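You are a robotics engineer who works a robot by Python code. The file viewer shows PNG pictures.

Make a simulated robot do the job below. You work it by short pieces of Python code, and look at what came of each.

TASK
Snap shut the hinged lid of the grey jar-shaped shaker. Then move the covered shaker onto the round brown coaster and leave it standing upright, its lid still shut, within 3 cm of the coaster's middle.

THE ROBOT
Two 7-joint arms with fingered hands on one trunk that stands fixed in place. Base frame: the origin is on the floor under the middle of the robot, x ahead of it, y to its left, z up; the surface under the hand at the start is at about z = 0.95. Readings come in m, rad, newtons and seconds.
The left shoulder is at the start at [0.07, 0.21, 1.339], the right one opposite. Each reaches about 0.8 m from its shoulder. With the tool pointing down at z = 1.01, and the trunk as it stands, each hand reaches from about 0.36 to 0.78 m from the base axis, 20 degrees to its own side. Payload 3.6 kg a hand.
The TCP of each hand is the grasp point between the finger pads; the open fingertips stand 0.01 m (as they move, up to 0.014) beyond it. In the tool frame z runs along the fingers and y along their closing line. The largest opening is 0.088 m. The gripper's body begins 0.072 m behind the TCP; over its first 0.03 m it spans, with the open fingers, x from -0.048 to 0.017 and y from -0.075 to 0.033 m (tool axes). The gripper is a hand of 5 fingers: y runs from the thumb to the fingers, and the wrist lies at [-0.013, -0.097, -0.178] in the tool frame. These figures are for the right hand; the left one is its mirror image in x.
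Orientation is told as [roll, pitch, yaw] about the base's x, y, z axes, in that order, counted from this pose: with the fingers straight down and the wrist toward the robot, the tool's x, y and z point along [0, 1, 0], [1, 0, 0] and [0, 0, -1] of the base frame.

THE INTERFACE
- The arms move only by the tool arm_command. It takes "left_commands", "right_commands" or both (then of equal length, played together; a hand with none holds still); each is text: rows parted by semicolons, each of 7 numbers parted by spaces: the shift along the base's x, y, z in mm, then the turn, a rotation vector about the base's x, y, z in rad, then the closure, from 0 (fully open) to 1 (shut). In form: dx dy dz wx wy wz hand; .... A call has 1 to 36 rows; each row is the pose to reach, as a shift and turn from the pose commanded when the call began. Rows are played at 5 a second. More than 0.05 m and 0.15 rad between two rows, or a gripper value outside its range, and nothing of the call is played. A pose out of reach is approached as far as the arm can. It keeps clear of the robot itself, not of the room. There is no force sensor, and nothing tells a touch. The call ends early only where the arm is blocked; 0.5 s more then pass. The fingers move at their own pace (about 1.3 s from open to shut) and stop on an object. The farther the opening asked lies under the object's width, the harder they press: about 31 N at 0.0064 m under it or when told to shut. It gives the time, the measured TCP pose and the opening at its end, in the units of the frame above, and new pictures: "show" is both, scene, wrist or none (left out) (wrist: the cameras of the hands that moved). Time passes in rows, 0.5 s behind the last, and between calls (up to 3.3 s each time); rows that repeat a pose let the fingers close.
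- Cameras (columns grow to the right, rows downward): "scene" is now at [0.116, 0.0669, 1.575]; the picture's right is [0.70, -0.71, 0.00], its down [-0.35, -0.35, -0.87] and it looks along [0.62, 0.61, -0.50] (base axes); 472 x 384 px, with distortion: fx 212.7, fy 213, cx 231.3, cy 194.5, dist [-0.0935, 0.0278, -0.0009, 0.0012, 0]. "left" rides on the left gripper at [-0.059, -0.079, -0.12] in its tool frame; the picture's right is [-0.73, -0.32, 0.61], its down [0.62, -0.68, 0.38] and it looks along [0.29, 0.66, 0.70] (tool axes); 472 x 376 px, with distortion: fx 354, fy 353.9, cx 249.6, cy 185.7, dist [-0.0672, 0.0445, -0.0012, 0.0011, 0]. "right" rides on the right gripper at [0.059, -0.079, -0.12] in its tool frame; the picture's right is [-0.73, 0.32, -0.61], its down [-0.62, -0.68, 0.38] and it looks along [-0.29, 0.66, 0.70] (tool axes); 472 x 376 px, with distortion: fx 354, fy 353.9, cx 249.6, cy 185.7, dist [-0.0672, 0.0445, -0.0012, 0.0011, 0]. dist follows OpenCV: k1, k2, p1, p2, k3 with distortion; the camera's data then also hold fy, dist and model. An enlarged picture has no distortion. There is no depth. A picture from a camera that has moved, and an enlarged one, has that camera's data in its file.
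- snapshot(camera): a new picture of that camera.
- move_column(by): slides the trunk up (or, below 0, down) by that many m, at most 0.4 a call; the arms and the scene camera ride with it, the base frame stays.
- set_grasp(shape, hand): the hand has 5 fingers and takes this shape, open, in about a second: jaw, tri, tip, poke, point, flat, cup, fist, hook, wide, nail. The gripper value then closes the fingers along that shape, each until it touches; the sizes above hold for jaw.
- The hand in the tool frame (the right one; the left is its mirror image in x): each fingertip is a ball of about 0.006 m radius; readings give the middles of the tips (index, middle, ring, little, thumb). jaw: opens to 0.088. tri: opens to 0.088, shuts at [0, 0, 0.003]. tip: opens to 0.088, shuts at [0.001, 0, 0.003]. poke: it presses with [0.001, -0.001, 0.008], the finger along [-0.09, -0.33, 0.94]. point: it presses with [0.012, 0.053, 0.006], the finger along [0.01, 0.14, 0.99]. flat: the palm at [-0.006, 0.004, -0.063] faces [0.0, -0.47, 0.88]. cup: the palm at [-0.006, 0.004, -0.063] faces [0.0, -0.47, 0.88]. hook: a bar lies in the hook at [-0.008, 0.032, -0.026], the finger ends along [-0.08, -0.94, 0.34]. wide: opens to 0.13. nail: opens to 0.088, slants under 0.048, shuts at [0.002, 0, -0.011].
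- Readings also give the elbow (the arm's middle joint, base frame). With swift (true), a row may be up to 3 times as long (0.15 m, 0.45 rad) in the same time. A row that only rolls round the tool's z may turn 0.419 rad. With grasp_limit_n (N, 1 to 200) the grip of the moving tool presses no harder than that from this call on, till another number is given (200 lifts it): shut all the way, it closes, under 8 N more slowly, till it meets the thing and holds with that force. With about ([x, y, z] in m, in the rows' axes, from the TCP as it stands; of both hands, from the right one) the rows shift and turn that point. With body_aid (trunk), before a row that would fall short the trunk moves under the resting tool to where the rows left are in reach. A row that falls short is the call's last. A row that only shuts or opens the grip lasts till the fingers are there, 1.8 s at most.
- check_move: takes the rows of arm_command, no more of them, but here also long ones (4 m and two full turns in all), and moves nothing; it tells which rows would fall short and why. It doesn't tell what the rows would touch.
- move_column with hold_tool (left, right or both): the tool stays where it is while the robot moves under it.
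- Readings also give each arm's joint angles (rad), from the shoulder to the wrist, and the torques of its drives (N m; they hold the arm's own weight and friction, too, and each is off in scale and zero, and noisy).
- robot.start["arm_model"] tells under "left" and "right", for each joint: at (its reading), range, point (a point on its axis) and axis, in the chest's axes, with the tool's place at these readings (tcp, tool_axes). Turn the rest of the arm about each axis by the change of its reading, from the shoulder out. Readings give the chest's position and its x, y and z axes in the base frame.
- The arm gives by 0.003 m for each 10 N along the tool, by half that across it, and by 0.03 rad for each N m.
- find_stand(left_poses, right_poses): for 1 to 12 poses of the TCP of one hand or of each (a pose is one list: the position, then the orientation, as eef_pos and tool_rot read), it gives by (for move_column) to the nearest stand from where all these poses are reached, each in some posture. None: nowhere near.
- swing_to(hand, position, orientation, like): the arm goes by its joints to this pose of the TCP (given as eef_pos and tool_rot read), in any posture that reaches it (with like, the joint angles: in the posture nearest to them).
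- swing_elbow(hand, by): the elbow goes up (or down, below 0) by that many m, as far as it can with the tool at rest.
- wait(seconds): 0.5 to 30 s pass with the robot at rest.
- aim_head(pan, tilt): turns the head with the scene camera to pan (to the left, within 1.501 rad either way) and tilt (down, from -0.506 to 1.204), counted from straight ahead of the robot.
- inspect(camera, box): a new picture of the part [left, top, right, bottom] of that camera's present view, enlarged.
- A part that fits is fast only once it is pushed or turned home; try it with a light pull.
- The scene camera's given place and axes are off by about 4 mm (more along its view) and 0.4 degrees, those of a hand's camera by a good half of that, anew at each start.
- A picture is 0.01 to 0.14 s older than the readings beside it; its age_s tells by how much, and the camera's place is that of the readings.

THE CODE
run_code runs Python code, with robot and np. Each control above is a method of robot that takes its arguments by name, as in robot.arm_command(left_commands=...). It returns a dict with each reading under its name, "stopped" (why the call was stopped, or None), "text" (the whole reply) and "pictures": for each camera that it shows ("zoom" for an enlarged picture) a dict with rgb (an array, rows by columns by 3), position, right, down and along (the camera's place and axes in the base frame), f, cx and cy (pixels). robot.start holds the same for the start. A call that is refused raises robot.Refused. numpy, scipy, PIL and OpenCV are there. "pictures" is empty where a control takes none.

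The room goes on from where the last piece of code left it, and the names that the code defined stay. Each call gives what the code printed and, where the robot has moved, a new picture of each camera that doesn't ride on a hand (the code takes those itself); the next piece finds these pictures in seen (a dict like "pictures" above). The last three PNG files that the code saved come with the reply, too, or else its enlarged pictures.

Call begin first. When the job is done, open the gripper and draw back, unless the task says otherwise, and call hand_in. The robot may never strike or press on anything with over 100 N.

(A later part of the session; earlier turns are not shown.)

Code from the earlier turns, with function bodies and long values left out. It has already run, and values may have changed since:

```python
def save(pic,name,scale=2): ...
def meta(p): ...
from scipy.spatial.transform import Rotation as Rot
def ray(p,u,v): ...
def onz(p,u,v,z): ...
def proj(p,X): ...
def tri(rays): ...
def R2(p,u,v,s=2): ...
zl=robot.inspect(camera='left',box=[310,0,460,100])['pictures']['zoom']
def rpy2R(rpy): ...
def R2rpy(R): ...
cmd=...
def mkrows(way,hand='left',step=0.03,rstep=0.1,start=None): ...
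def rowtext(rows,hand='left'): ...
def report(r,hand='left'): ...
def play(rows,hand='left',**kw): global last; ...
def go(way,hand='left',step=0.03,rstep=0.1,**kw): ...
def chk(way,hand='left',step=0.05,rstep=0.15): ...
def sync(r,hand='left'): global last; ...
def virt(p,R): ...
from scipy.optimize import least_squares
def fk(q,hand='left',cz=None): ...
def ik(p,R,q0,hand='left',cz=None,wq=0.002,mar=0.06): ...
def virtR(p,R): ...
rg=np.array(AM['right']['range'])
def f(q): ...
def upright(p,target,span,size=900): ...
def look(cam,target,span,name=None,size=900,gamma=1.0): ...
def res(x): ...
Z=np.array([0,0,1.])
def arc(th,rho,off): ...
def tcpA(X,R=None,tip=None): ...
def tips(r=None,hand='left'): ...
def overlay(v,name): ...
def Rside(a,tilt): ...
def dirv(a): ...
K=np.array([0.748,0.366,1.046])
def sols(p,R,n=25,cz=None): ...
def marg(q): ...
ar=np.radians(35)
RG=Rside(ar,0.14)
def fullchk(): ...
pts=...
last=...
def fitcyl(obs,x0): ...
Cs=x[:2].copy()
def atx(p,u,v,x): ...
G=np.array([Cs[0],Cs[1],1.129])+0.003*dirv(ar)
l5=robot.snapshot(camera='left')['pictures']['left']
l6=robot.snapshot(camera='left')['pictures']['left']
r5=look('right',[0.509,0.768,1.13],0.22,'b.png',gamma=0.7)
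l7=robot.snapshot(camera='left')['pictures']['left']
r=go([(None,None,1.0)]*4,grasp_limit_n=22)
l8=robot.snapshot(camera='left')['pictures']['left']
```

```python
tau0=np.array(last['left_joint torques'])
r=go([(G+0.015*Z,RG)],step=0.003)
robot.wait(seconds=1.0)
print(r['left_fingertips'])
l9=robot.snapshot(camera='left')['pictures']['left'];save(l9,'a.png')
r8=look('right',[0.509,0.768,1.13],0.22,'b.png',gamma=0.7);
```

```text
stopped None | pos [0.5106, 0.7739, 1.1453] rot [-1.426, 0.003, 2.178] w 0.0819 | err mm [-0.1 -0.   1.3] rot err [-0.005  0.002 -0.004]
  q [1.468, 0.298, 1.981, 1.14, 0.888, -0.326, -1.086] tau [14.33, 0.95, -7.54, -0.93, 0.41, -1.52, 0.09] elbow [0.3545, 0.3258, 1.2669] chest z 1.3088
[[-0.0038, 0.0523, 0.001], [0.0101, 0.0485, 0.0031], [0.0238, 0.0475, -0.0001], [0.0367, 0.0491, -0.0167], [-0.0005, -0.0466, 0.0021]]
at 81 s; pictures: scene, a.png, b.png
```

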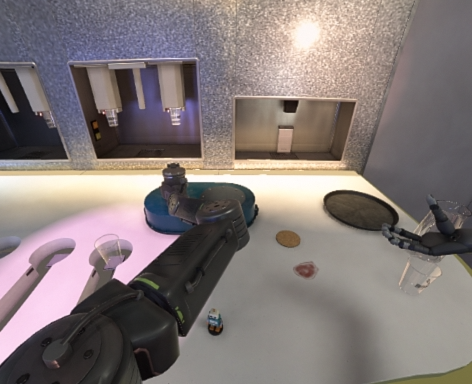

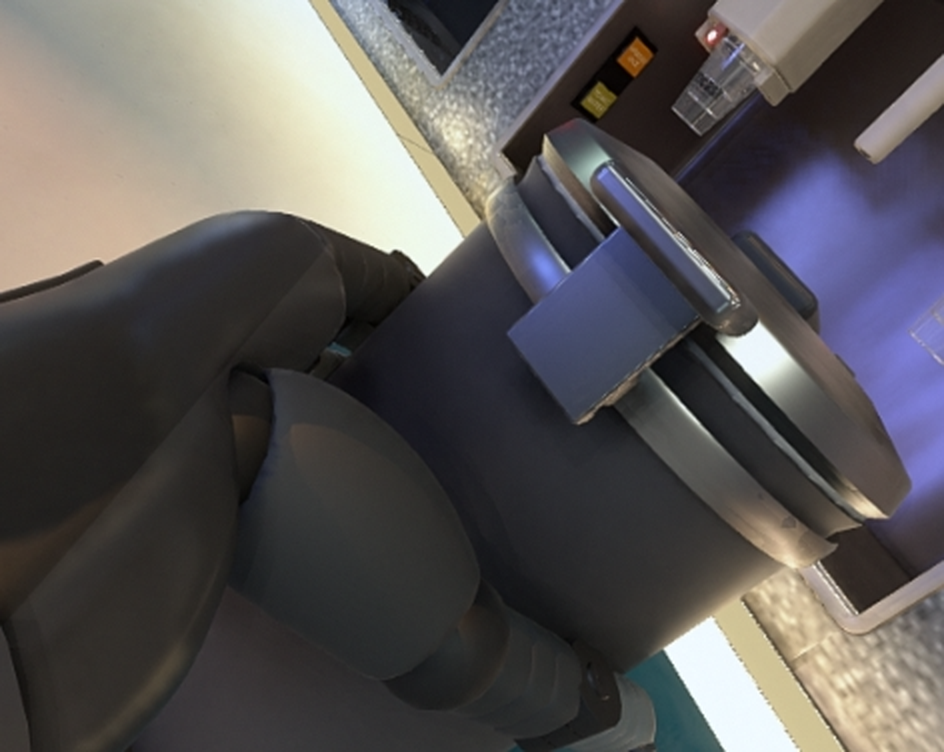

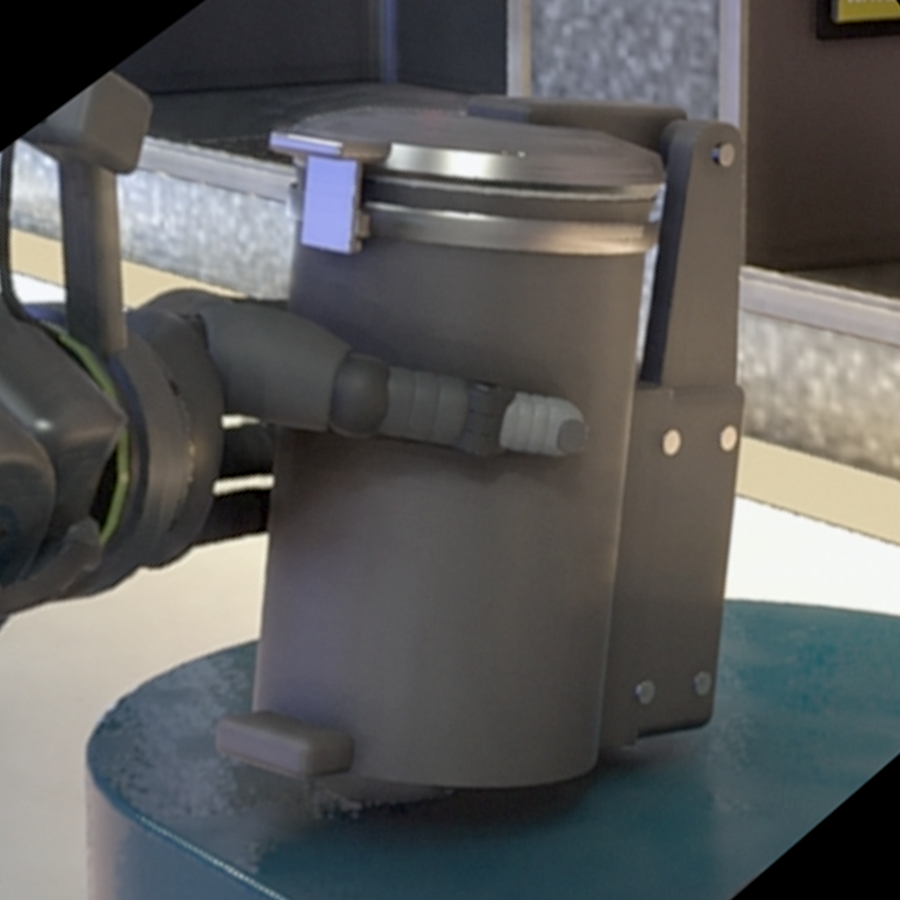

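```python
r=robot.wait(seconds=3.0);last=r;report(r)
print(r['left_fingertips'])
l10=robot.snapshot(camera='left')['pictures']['left'];save(l10,'a.png')
r9=look('right',[0.509,0.768,1.13],0.22,'b.png',gamma=0.7);
```

```text
stopped None | pos [0.5106, 0.7738, 1.1454] rot [-1.426, 0.003, 2.178] w 0.082 | err mm [-0.1 -0.1  1.4] rot err [-0.005  0.002 -0.004]
  q [1.468, 0.298, 1.981, 1.14, 0.887, -0.326, -1.086] tau [14.01, 1.43, -7.75, -1.12, 0.45, -1.49, 0.06] elbow [0.3542, 0.3266, 1.271] chest z 1.3088
[[-0.006, 0.0513, 0.0015], [0.01, 0.0473, 0.0037], [0.0228, 0.0486, -0.0001], [0.0356, 0.0487, -0.0168], [0.0001, -0.0469, 0.0023]]
at 84 s; pictures: scene, a.png, b.png
```

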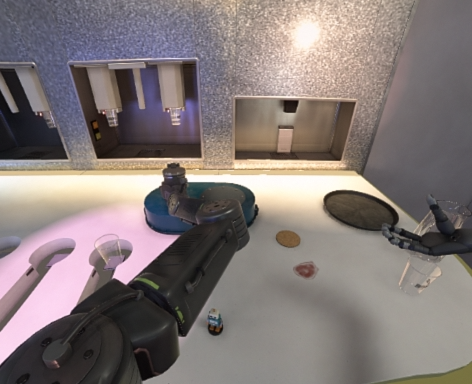

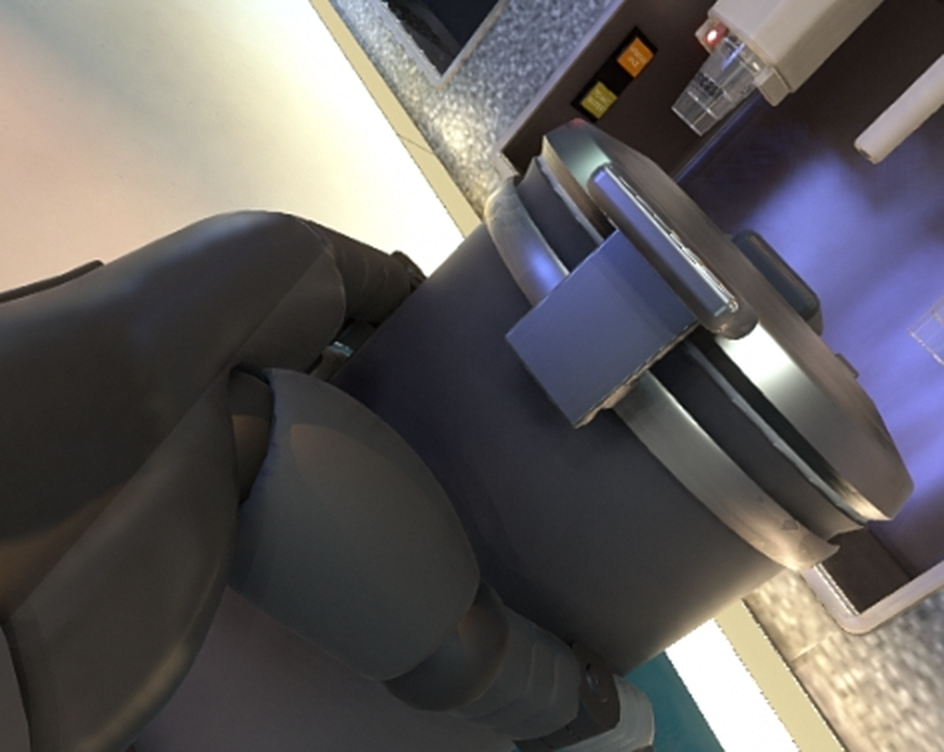

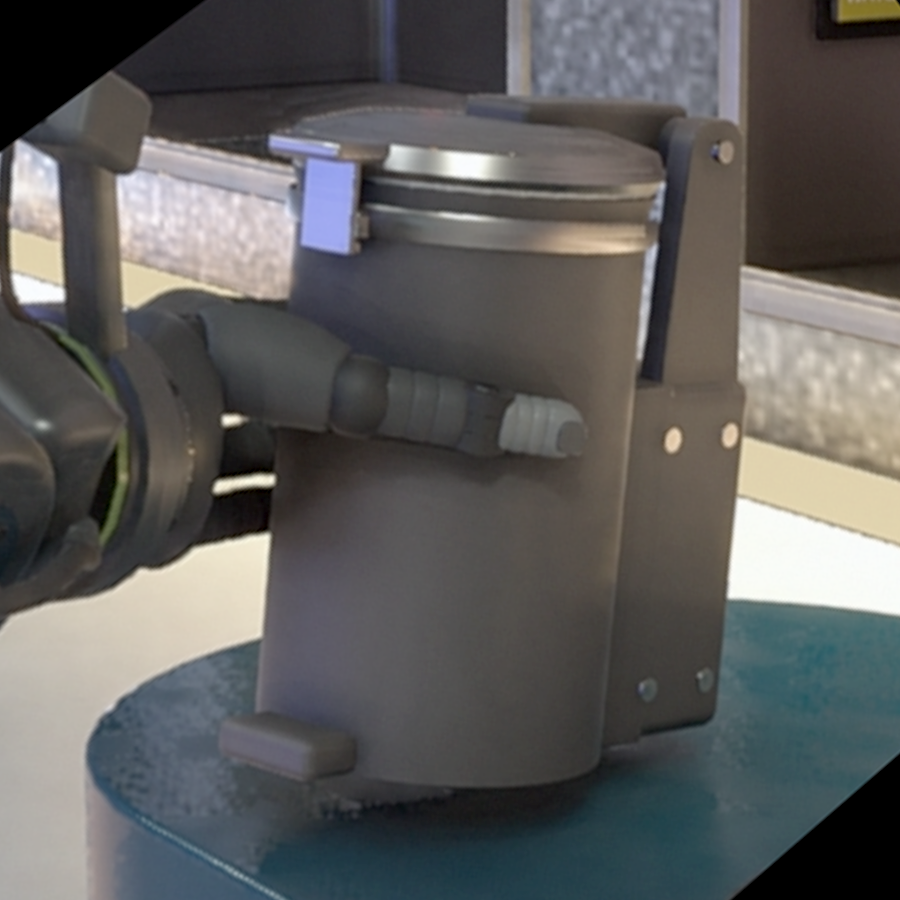

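```python
def fitaxis(obs,c0,zref,rad=0.0437):
    def f(x):
        c=np.array([x[0],x[1],zref]);a=np.array([x[2],x[3],1.]);a/=np.linalg.norm(a);o=[]
        for p,u,v,s in obs:
            e,d=R2(p,u,v,s);n=np.cross(a,d);n/=np.linalg.norm(n);o.append(abs(n@(c-e))-rad)
        return np.array(o)*1000
    s=least_squares(f,[c0[0],c0[1],0,0]);return s.x,s.fun
x,e=fitaxis([(r9,293,262,1),(r9,257,700,1),(r9,642,270,1),(r9,602,730,1),(l10,480,226,2),(l10,385,322,2),(l10,775,574,2),(l10,635,664,2)],Cs,1.145);print(x,e,np.degrees(np.hypot(x[2],x[3])))
x0,e=fitaxis([(r5,276,350,1),(r5,279,750,1),(r5,627,330,1),(r5,623,780,1),(l6,445,232,2),(l6,335,368,2),(l6,775,578,2),(l6,610,692,2)],Cs,1.129);print(x0,e)
```

```text
[0.5082 0.7771 0.0727 0.0205] [-1.9971 -0.3869 -0.2999 -0.2755  1.0768  1.4207  0.4039  0.5642] 4.3299287007918315
[ 0.507   0.7732 -0.0048 -0.0306] [-2.3471 -0.7507  0.6205 -0.4313  1.9686  2.2142  0.5158  0.7764]
at 84 s; pictures: none, as the robot has not moved
```

```python
def carry(aend,tl=0.06):
    W=[(G+0.05*Z,Rside(ar,tl))]
    sh=np.array([0.07,0.21]);v0=G[:2]-sh;v1=K[:2]-sh
    a0,a1=np.arctan2(v0[1],v0[0]),np.arctan2(v1[1],v1[0]);r0_,r1_=np.linalg.norm(v0),np.linalg.norm(v1)
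    for t in (0.25,0.5,0.75,1.0):
        a=a0+(a1-a0)*t;rr=r0_+(r1_-r0_)*t
        W.append((np.array([sh[0]+rr*np.cos(a),sh[1]+rr*np.sin(a),G[2]+0.05-(0.02 if t==1 else 0)]),Rside(ar+(aend-ar)*t,tl)))
    return W
for ae in (-4,8):
    W=carry(np.radians(ae));chk(W+[(np.array([K[0],K[1],1.038]),W[-1][1])])
    q=np.array(last['left_joint angles'])
    for p,R in W+[(np.array([K[0],K[1],1.038]),W[-1][1])]:
        q,e=ik(p,R,q);print(p,q.round(2),round(e*1000,1),fk(q)[2][3])
```

```text
every row is in reach
left fingertips at the last pose, as now bent (base frame): [[0.753, 0.418, 1.043], [0.755, 0.414, 1.028], [0.75, 0.414, 1.015], [0.733, 0.416, 1.003], [0.747, 0.319, 1.038]]
[0.5107 0.7739 1.179 ] [ 1.5   0.29  1.95  1.16  0.91 -0.36 -1.07] 0.0 [0.3594 0.3242 1.277 ]
[0.5962 0.6877 1.179 ] [ 1.53  0.11  1.97  1.2   0.89 -0.39 -1.07] 0.0 [0.376  0.2705 1.2832]
[0.6654 0.5889 1.179 ] [ 1.55 -0.07  1.99  1.24  0.86 -0.42 -1.07] 0.0 [0.3823 0.2149 1.2889]
[0.7164 0.4806 1.179 ] [ 1.57 -0.25  2.01  1.27  0.84 -0.45 -1.07] 0.0 [0.3784 0.1592 1.2941]
[0.748 0.366 1.159] [ 1.66 -0.34  2.28  1.27  0.85 -0.6  -1.3 ] 0.0 [0.3718 0.1283 1.3162]
[0.748 0.366 1.038] [ 1.37 -0.19  2.35  0.9   1.08 -0.71 -1.55] 0.0 [0.3696 0.1734 1.2267]
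every row is in reach
left fingertips at the last pose, as now bent (base frame): [[0.742, 0.418, 1.043], [0.745, 0.414, 1.028], [0.74, 0.413, 1.015], [0.723, 0.412, 1.003], [0.757, 0.32, 1.038]]
[0.5107 0.7739 1.179 ] [ 1.5   0.29  1.95  1.16  0.91 -0.36 -1.07] 0.0 [0.3594 0.3242 1.277 ]
[0.5962 0.6877 1.179 ] [ 1.49  0.09  1.91  1.18  1.09 -0.32 -1.2 ] 0.0 [0.3762 0.2637 1.2724]
[0.6654 0.5889 1.179 ] [ 1.5  -0.11  1.91  1.19  1.3  -0.31 -1.41] 0.1 [0.3812 0.2048 1.2753]
[0.7164 0.4806 1.179 ] [ 1.54 -0.28  1.98  1.19  1.48 -0.35 -1.65] 0.0 [0.3764 0.1505 1.2873]
[0.748 0.366 1.159] [ 1.68 -0.34  2.37  1.15  1.41 -0.6  -1.85] 0.0 [0.3713 0.1267 1.318 ]
[0.748 0.366 1.038] [ 1.35 -0.17  2.43  0.73  1.51 -0.77 -2.01] 0.1 [0.3678 0.1757 1.2195]
at 84 s; pictures: scene
```

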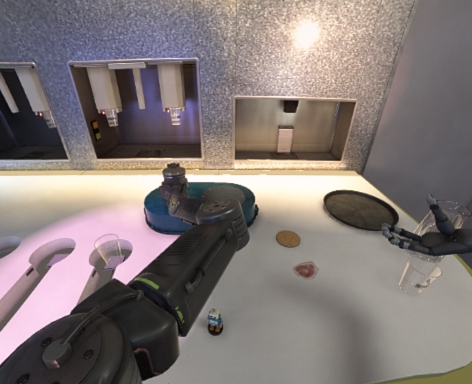

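```python
qr=np.array(last['right_joint angles'])
tgt=np.array([0.748,0.366,1.02])
def f(q):
    p,R,pts,_=fk(q,'right')
    v=virtR(p,R)
    d=tgt-v['position'];c=np.array([d@v['right'],d@v['down'],d@v['along']]);c/=np.linalg.norm(c)
    want=np.array([(140-249.6)/354,(130-185.7)/354,1]);want/=np.linalg.norm(want)
    return np.r_[2*(c-want),(v['position']-np.array([0.68,-0.17,1.22]))*np.array([1,1,1]),0.02*(q-qr),3*max(0,1.2-p[2]),3*max(0,1.2-pts[5][2]),3*max(0,1.2-pts[3][2])]
s=least_squares(f,qr,bounds=(rg[:,0]+.1,rg[:,1]-.1))
p,R,pts,_=fk(s.x,'right');print(s.x,p,R2rpy(R),virtR(p,R)['position'],pts,proj(virtR(p,R),[[0.748,0.366,0.95],[0.748,0.366,1.12]]), np.linalg.norm(Rot.from_matrix(R@cmd['right'][1].T).as_rotvec()))
pw2,Rw2=p,R
chk([(pw2,Rw2)],'right');
```

```text
Traceback (most recent call last):
  File "code51", line 10, in <module>
    s=least_squares(f,qr,bounds=(rg[:,0]+.1,rg[:,1]-.1))
ValueError: Initial guess is outside of provided bounds
at 84 s; pictures: none, as the robot has not moved
```

```python
s=least_squares(f,np.clip(qr,rg[:,0]+.11,rg[:,1]-.11),bounds=(rg[:,0]+.1,rg[:,1]-.1))
p,R,pts,_=fk(s.x,'right');print(s.x,p,R2rpy(R),virtR(p,R)['position'],pts,proj(virtR(p,R),[[0.748,0.366,0.95],[0.748,0.366,1.12]]), np.linalg.norm(Rot.from_matrix(R@cmd['right'][1].T).as_rotvec()))
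pw2,Rw2=p,R
chk([(pw2,Rw2)],'right');
```

```text
[ 1.595   0.5461 -1.8616  1.1387 -0.0729  0.8618 -1.3194] [ 0.6462 -0.0216  1.1997] [-2.3695  1.1455  2.0965] [ 0.683  -0.1705  1.2213] [[ 0.0749 -0.1424  1.3088]
 [ 0.0749 -0.2104  1.3089]
 [ 0.1536 -0.2582  1.3105]
 [ 0.3516 -0.3459  1.3063]
 [ 0.444  -0.3206  1.2874]
 [ 0.6054 -0.2164  1.2391]
 [ 0.6107 -0.1644  1.2219]] [[156.6278  92.8514]
 [116.4812 189.4344]] 0.4976791984745084
every row is in reach
right fingertips at the last pose, as now bent (base frame): [[0.64, -0.006, 1.153], [0.627, -0.002, 1.157], [0.613, -0.002, 1.16], [0.597, -0.015, 1.161], [0.656, -0.041, 1.245]]
at 84 s; pictures: scene
```

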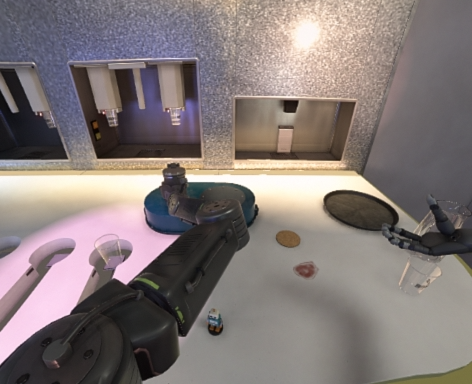

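```python
r=go([(pw2,Rw2)],'right',step=0.02,rstep=0.08)
rk=look('right',[0.752,0.368,0.955],0.16,'a.png',gamma=0.8)
sk=look('scene',[0.752,0.368,0.955],0.16,'b.png',gamma=0.8)
save(robot.snapshot(camera='left')['pictures']['left'],'c.png')
```

```text
stopped None | pos [0.6449, -0.025, 1.1989] rot [-2.37, 1.143, 2.098] w 0.0878 | err mm [-1.3 -3.4 -0.8] rot err [0.002 0.001 0.002]
  q [1.574, 0.562, -1.834, 1.143, -0.101, 0.869, -1.312] tau [17.97, -0.76, 3.58, 0.03, 0.44, -0.06, 0.04] elbow [0.3445, -0.3489, 1.3067] chest z 1.3116
at 86 s; pictures: scene, a.png, b.png, c.png
```

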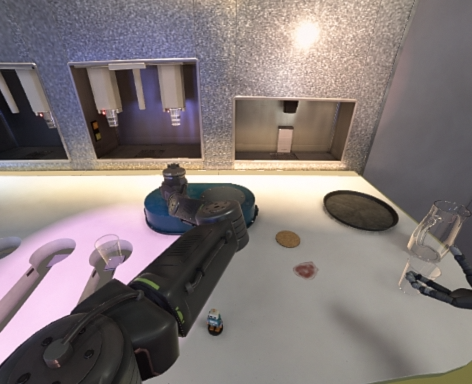

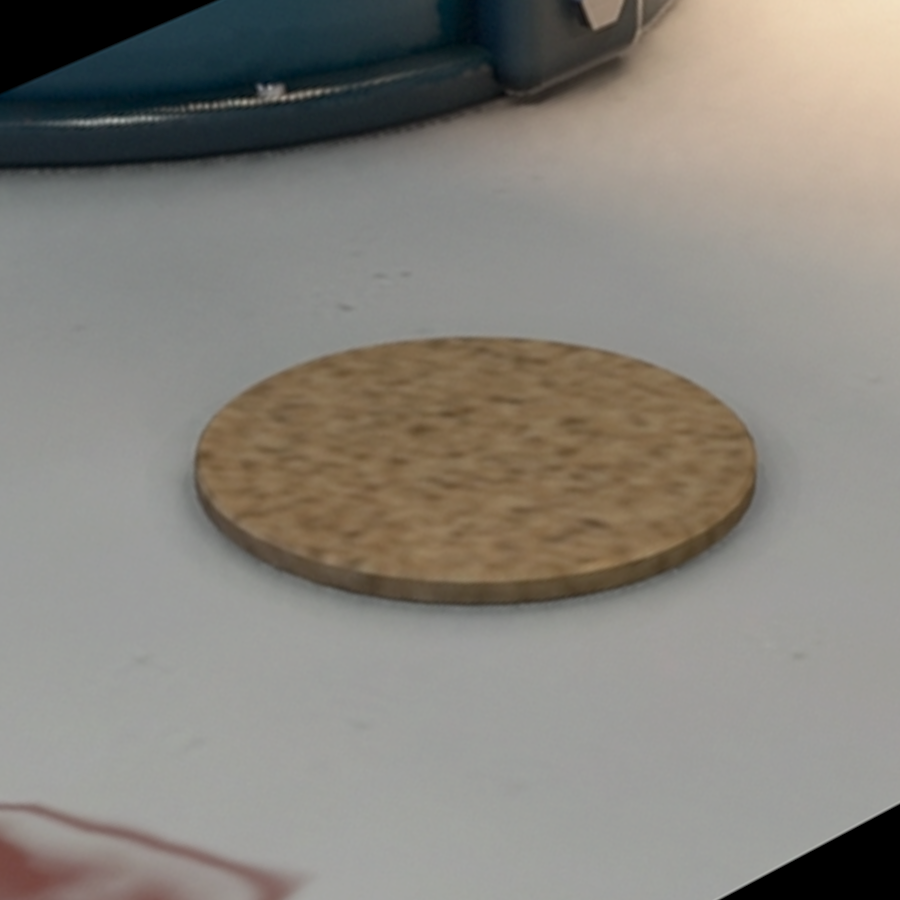

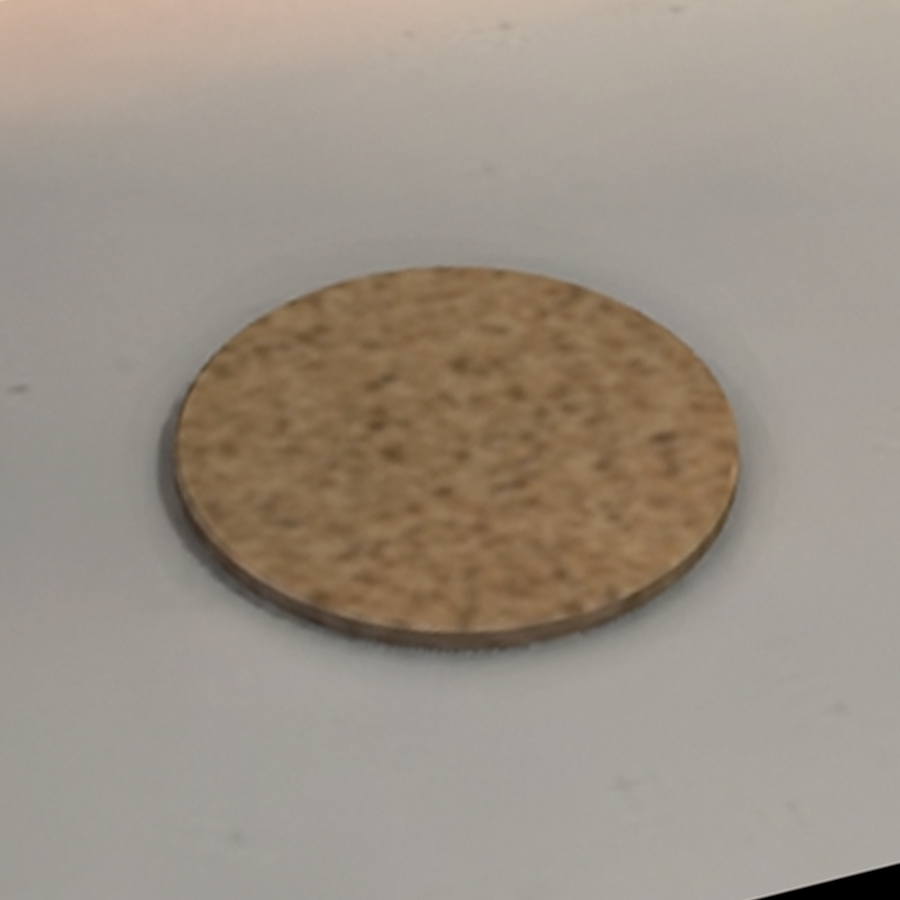

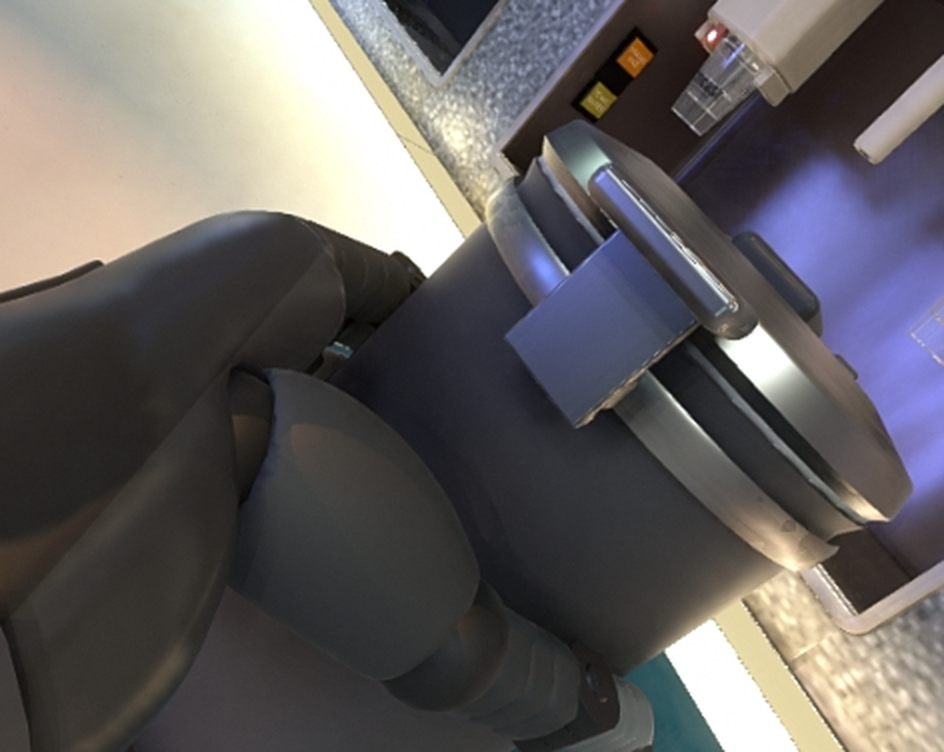

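```python
print(tri([ray(rk,476,454),ray(sk,458,443)]),tri([ray(rk,476,454),R2(zl,245,387)]))
Kc,e=tri([ray(rk,476,454),ray(sk,458,443),R2(zl,245,387)]);print(Kc,e)
K=np.array([Kc[0],Kc[1],0])
W=carry(np.radians(6))
r=go(W[:1],step=0.006,rstep=0.012)
save(robot.snapshot(camera='left')['pictures']['left'],'a.png')
look('scene',[0.51,0.77,1.17],0.25,'b.png',gamma=0.7);
```

```text
(array([0.7566, 0.3685, 0.9532]), [0.0003527465393396329, 0.000352746539339779]) (array([0.7555, 0.3642, 0.9547]), [0.0011318398371246696, 0.0011318398371244417])
[0.7551 0.3657 0.9547] [0.0013916709759343676, 0.0018842716421596508, 0.001879712258063867]
stopped None | pos [0.5107, 0.7743, 1.179] rot [-1.508, 0.002, 2.18] w 0.082 | err mm [-0.   0.4  0. ] rot err [-0.003  0.001 -0.002]
  q [1.511, 0.29, 1.969, 1.173, 0.902, -0.379, -1.075] tau [14.47, 0.44, -7.99, -1.12, 0.45, -1.49, 0.08] elbow [0.3564, 0.3263, 1.2842] chest z 1.313
at 88 s; pictures: scene, a.png, b.png
```

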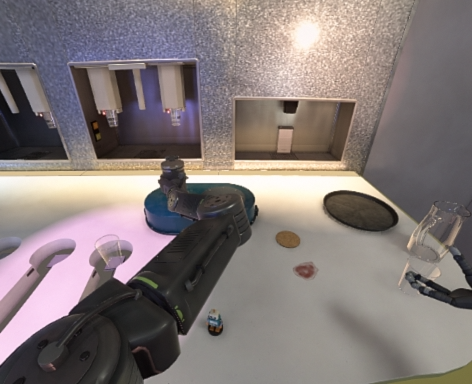

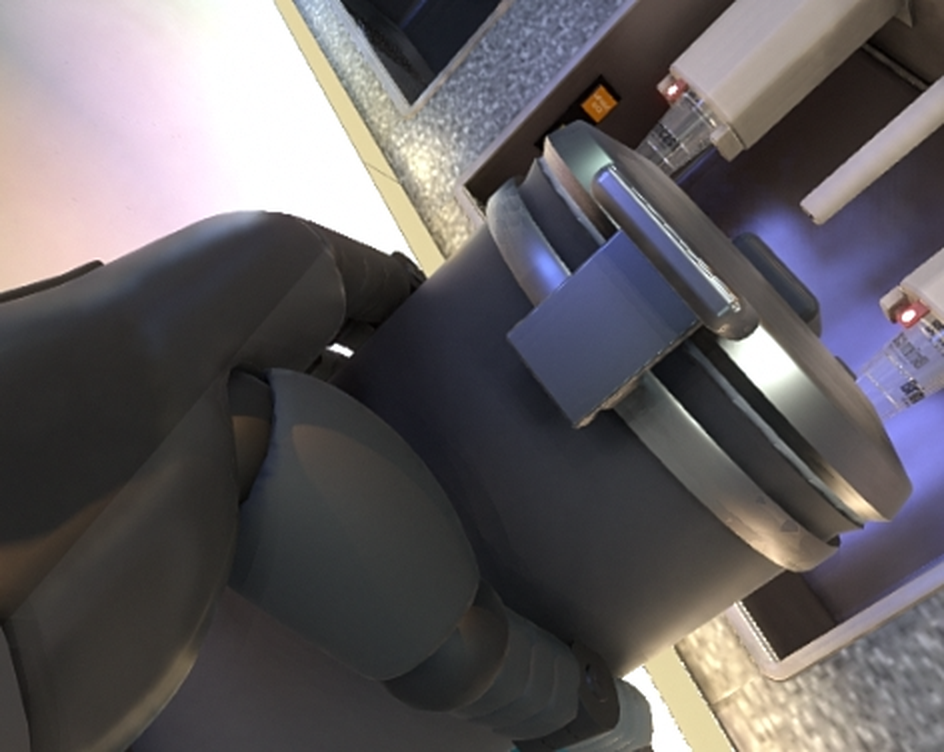

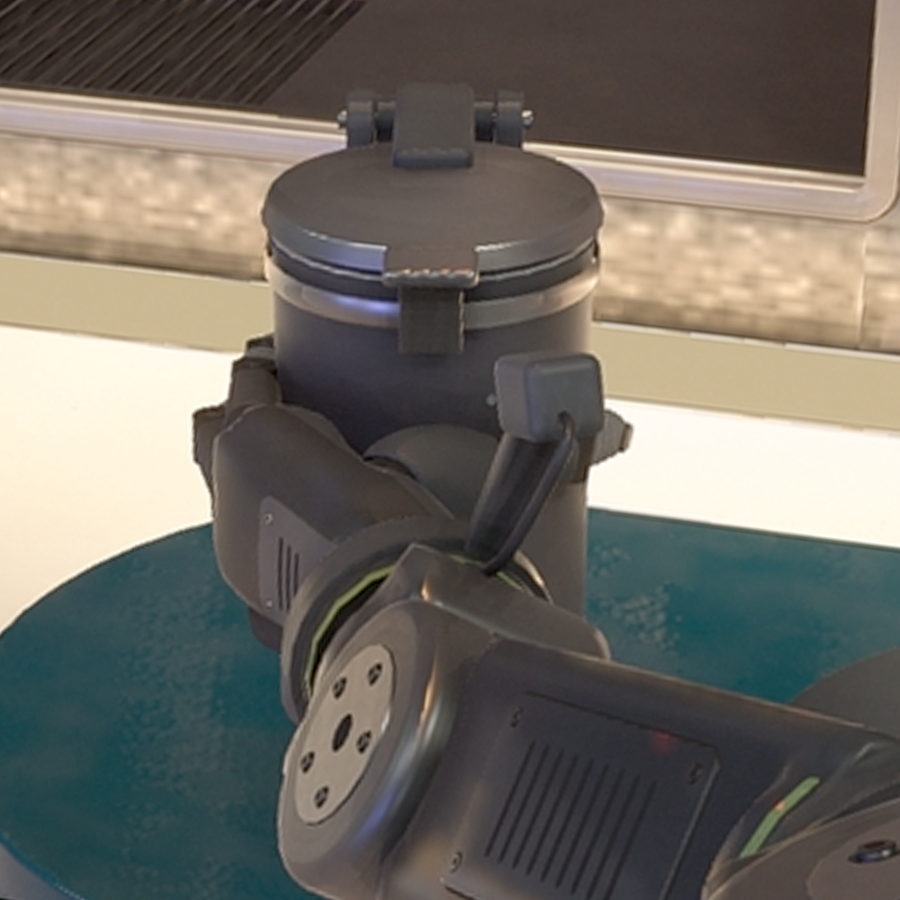

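```python
c=chk(W[1:])
if 'every row' in c['text']:
    r=go(W[1:],step=0.015,rstep=0.03)
    save(robot.snapshot(camera='left')['pictures']['left'],'a.png')
    r10=look('right',[0.755,0.366,1.09],0.32,'b.png',gamma=0.7);
```

```text
every row is in reach
left fingertips at the last pose, as now bent (base frame): [[0.751, 0.418, 1.164], [0.754, 0.414, 1.149], [0.749, 0.413, 1.136], [0.731, 0.412, 1.124], [0.762, 0.319, 1.158]]
stopped None | pos [0.7552, 0.363, 1.1609] rot [-1.507, 0.001, 1.676] w 0.0827 | err mm [ 0.1 -2.7  1.9] rot err [-0.001  0.004  0.   ]
  q [1.721, -0.248, 2.548, 1.119, 1.237, -0.698, -1.869] tau [18.05, 0.54, -5.77, -4.78, -0.23, -1.59, 0.04] elbow [0.3719, 0.1515, 1.3392] chest z 1.3165
at 96 s; pictures: scene, a.png, b.png
```

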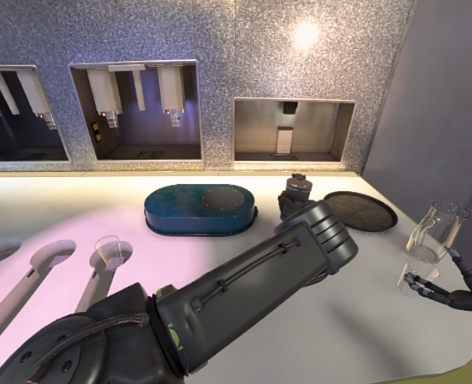

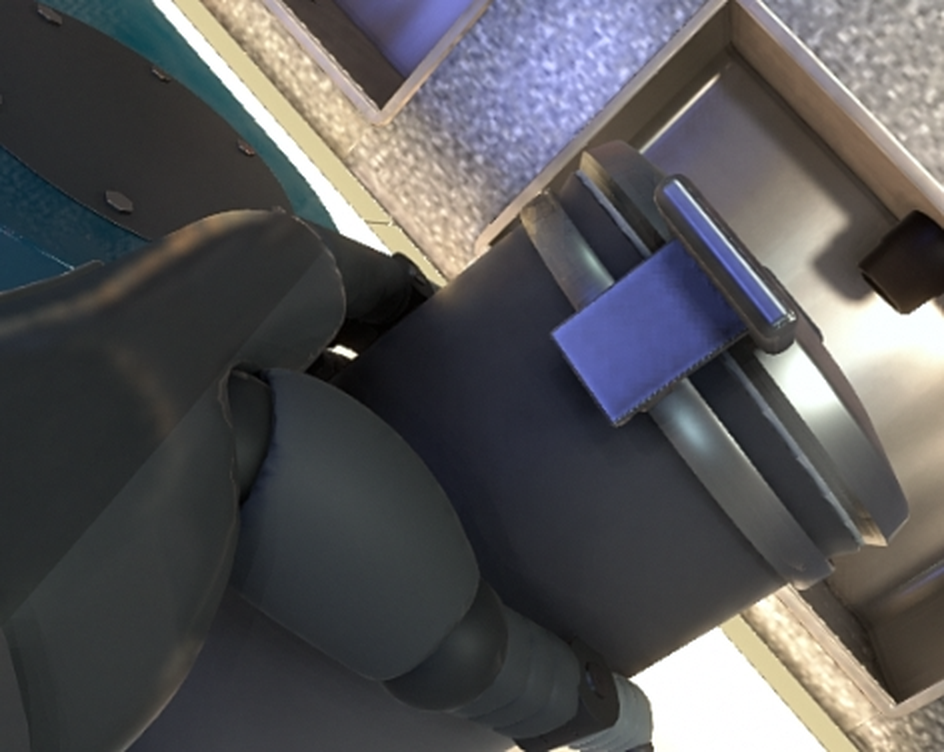

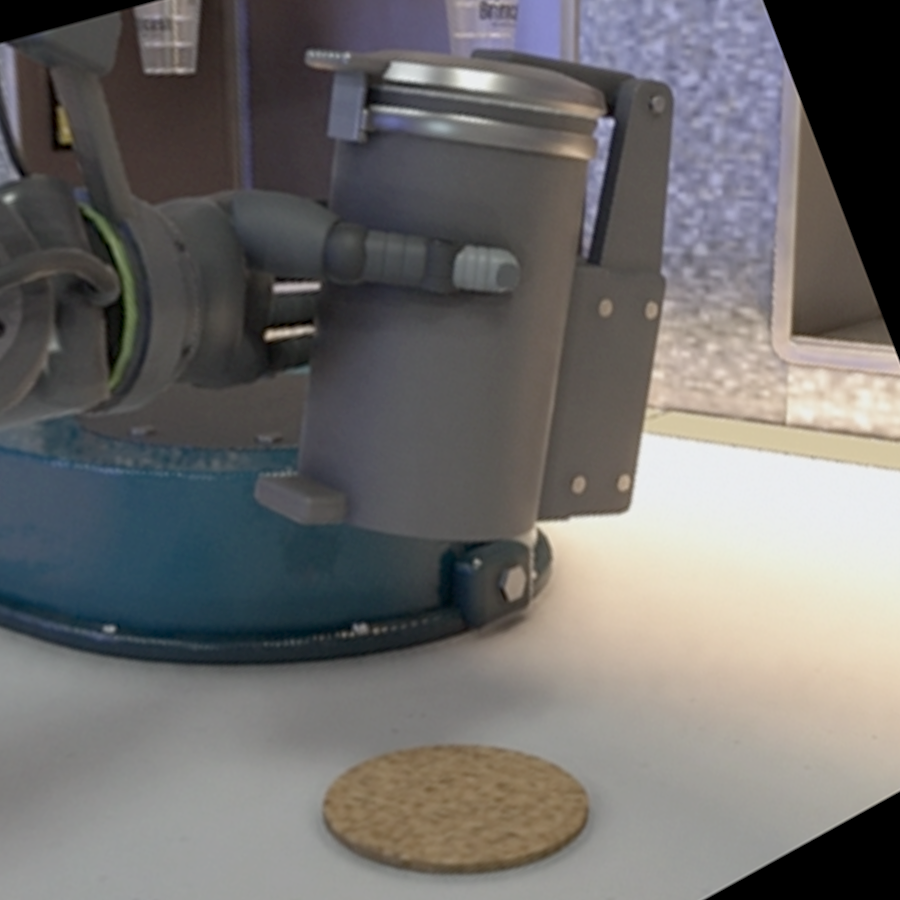

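```python
aP=np.radians(6)
r=go([(np.array([K[0]+0.008,K[1]+0.002,1.067]),Rside(aP,0.06))],step=0.01)
l11=robot.snapshot(camera='left')['pictures']['left'];save(l11,'a.png')
r11=look('right',[0.755,0.366,1.035],0.24,'b.png',gamma=0.7)
s11=look('scene',[0.755,0.366,1.035],0.26,'c.png',gamma=0.7)
```

```text
stopped None | pos [0.764, 0.3675, 1.066] rot [-1.51, 0.001, 1.679] w 0.0814 | err mm [ 0.9 -0.2 -1. ] rot err [-0.001  0.001  0.003]
  q [1.421, -0.129, 2.55, 0.73, 1.365, -0.763, -2.018] tau [18.44, 0.27, -4.15, -4.65, -0.49, -1.54, 0.1] elbow [0.3708, 0.1869, 1.2487] chest z 1.3165
at 99 s; pictures: scene, a.png, b.png, c.png
```

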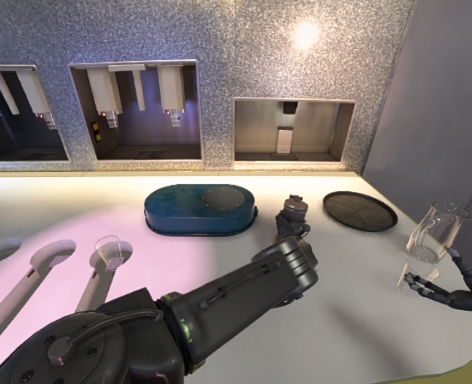

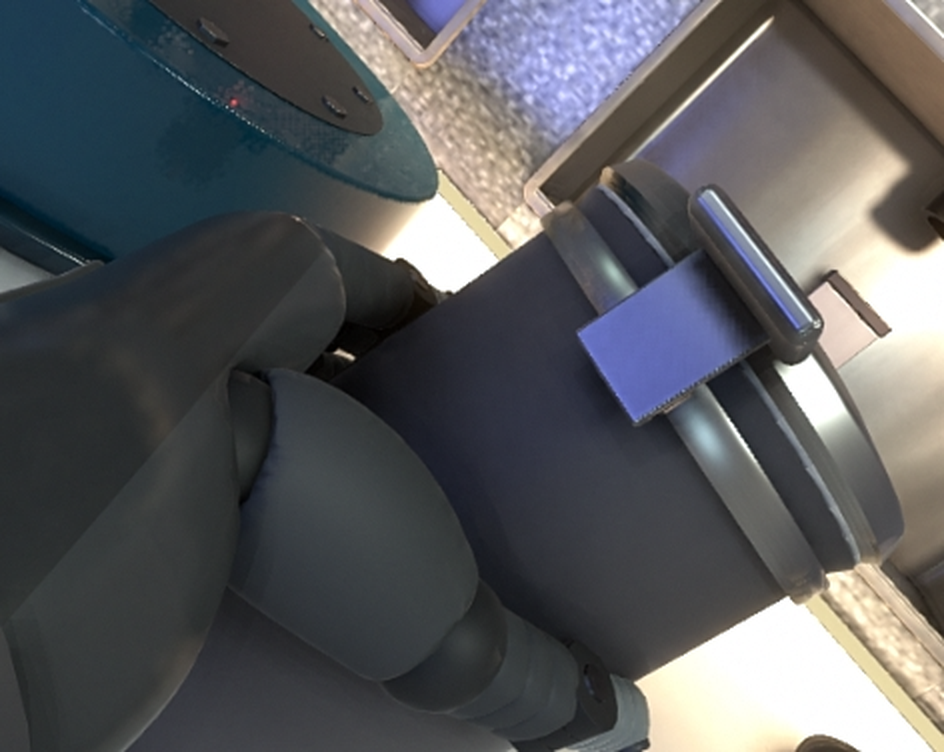

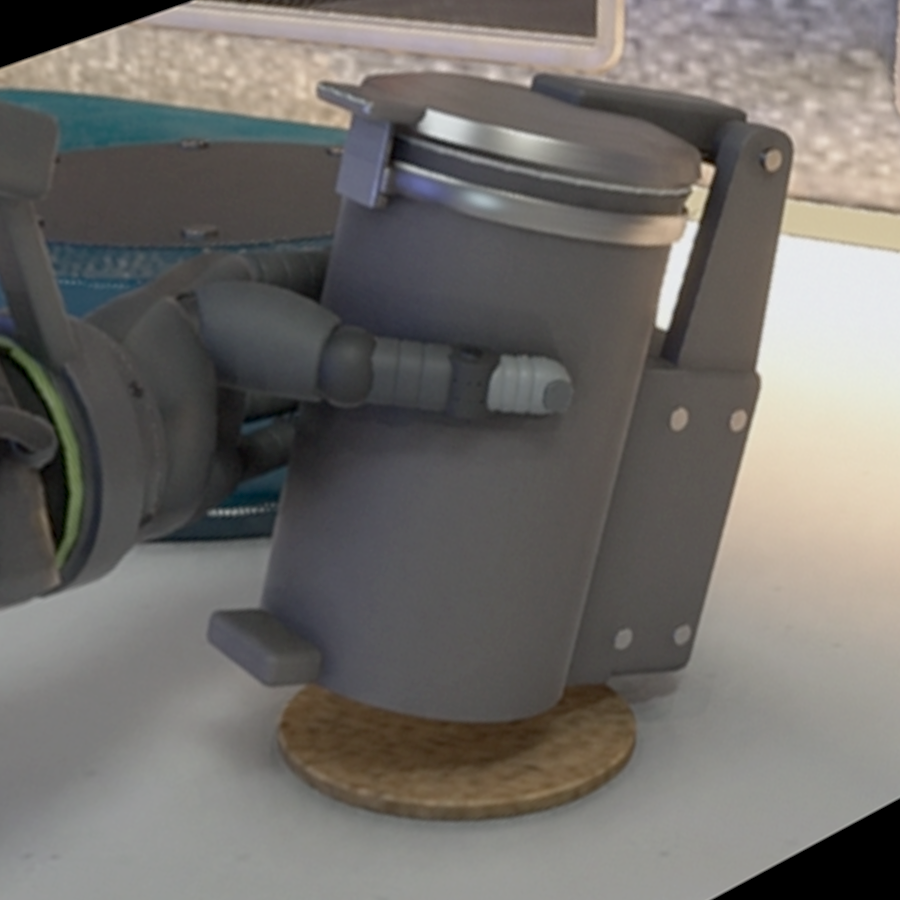

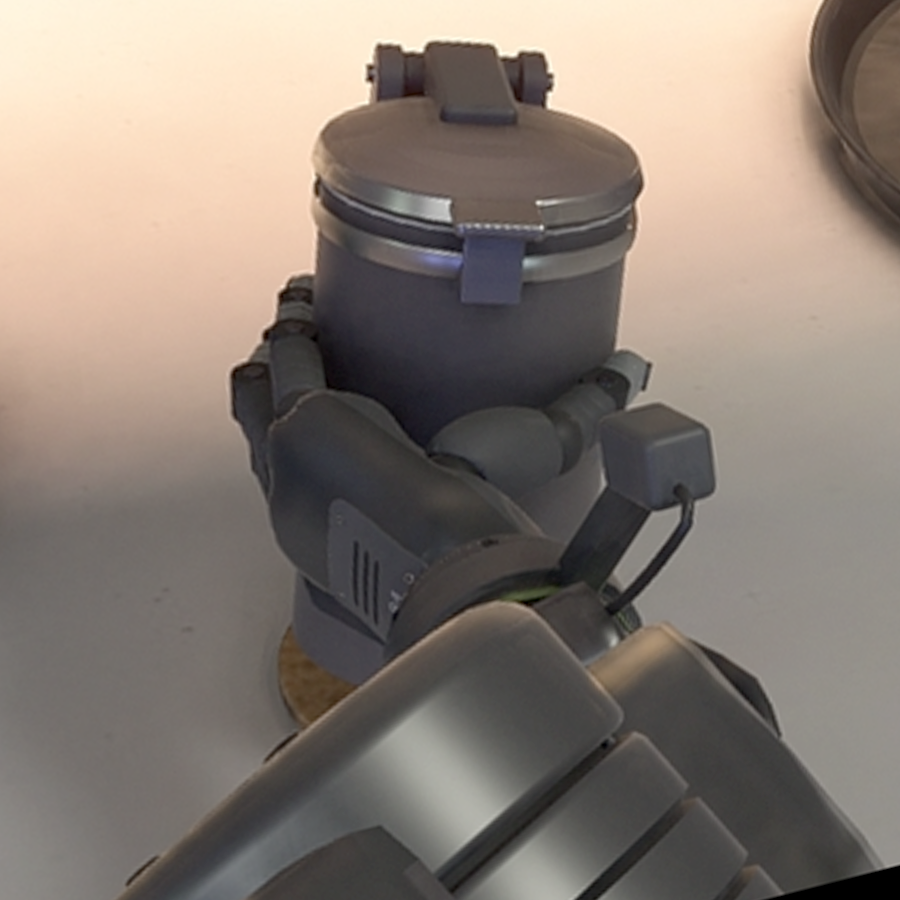

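```python
x,e=fitaxis([(r11,333,235,1),(r11,265,595,1),(r11,668,255,1),(r11,568,670,1),(s11,316,250,1),(s11,296,590,1),(s11,625,270,1),(s11,604,470,1)],[0.764,0.367],1.066);print(x,e,np.degrees(np.arctan(np.hypot(x[2],x[3]))),np.degrees(np.arctan2(x[3],x[2])))
x2,e=fitaxis([(r11,333,235,1),(r11,265,595,1),(r11,668,255,1),(r11,568,670,1),(l11,540,236,2),(l11,370,352,2),(l11,785,600,2),(l11,650,672,2)],[0.764,0.367],1.066);print(x2,e)
axv=np.array([x[2],x[3],1]);axv/=np.linalg.norm(axv);cg=np.array([x[0],x[1],1.066])
e1=np.cross([0,1,0],axv);e1/=np.linalg.norm(e1);e2=np.cross(axv,e1)
def f(h):
    C=np.array([cg-h[0]*axv+0.0425*(np.cos(t)*e1+np.sin(t)*e2) for t in np.linspace(0,2*np.pi,1500)]);uv=proj(r11,C)
    return [np.linalg.norm(uv-np.array(p),axis=1).min() for p in ((350,697),(420,715),(490,722),(540,715))]
s=least_squares(f,[0.09],diff_step=1e-3);print(s.x,s.fun,'base centre',cg-s.x[0]*axv,'coaster',Kc)
```

```text
[0.7631 0.3656 0.2093 0.0172] [-0.7874 -1.1298 -0.8491 -1.3512 -0.395  -0.3242 -0.1636 -0.1346] 11.860683224190083 4.686012589164841
[ 0.7638  0.3697  0.1948 -0.0482] [-0.7583 -0.4566 -0.4744 -0.5178  0.1837  0.3139 -0.2736  0.7143]
[0.0907] [1.4473 1.357  0.7786 2.5977] base centre [0.7445 0.3641 0.9772] coaster [0.7551 0.3657 0.9547]
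at 99 s; pictures: none, as the robot has not moved
```

```python
p=cmd['left'][0].copy()
r=go([(p+[0.008,0.001,-0.003],Rside(aP,0.06)),(p+[0.008,0.001,-0.012],Rside(aP,0.06))],step=0.003)
r12=look('right',[0.755,0.366,1.035],0.24,'b.png',gamma=0.7)
r12b=look('right',[0.77,0.366,0.97],0.15,'a.png',gamma=0.7)
```

```text
stopped None | pos [0.7714, 0.3678, 1.0558] rot [-1.51, 0.001, 1.679] w 0.0831 | err mm [ 0.3 -0.9  0.8] rot err [-0.001  0.001  0.003]
  q [1.321, -0.061, 2.574, 0.506, 1.447, -0.763, -2.169] tau [17.25, 0.89, -2.87, -5.04, -0.45, -1.15, -0.06] elbow [0.3599, 0.2087, 1.2176] chest z 1.3167
at 100 s; pictures: scene, b.png, a.png
```

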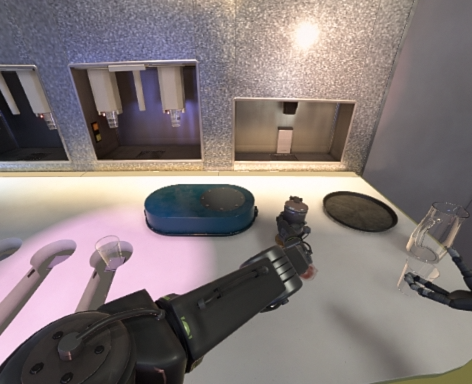

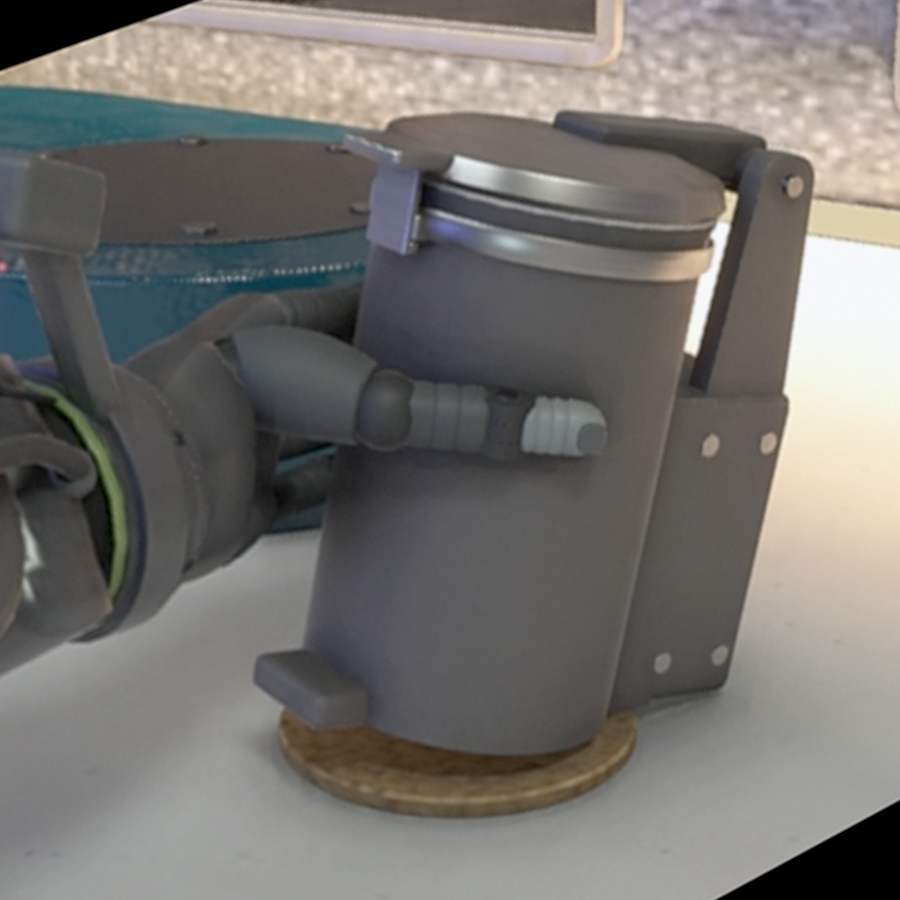

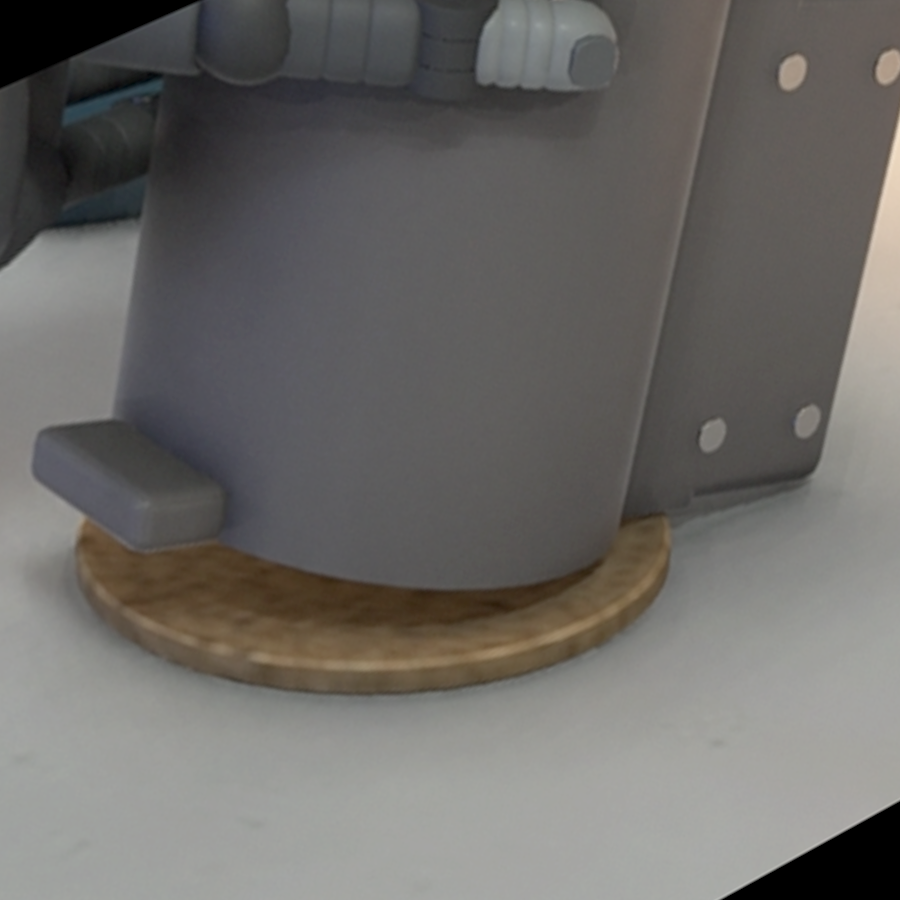

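```python
p=cmd['left'][0].copy()
r=go([(p+[-0.0075,-0.0005,-0.0045],Rside(aP,0.045)),(p+[-0.015,-0.001,-0.010],Rside(aP,0.03))],step=0.0015)
r13=look('right',[0.755,0.366,1.035],0.24,'b.png',gamma=0.7)
r13b=look('right',[0.77,0.366,0.97],0.15,'a.png',gamma=0.7)
s13=look('scene',[0.755,0.366,1.035],0.26,'c.png',gamma=0.7)
```

```text
stopped None | pos [0.7566, 0.3673, 1.0469] rot [-1.545, -0.006, 1.676] w 0.0825 | err mm [ 0.5 -0.4  1.9] rot err [ 0.006 -0.004  0.   ]
  q [1.323, -0.106, 2.524, 0.621, 1.398, -0.806, -2.012] tau [13.81, -0.13, -2.21, -2.83, -0.18, -0.41, -0.15] elbow [0.3614, 0.1957, 1.217] chest z 1.3176
at 103 s; pictures: scene, b.png, a.png, c.png
```

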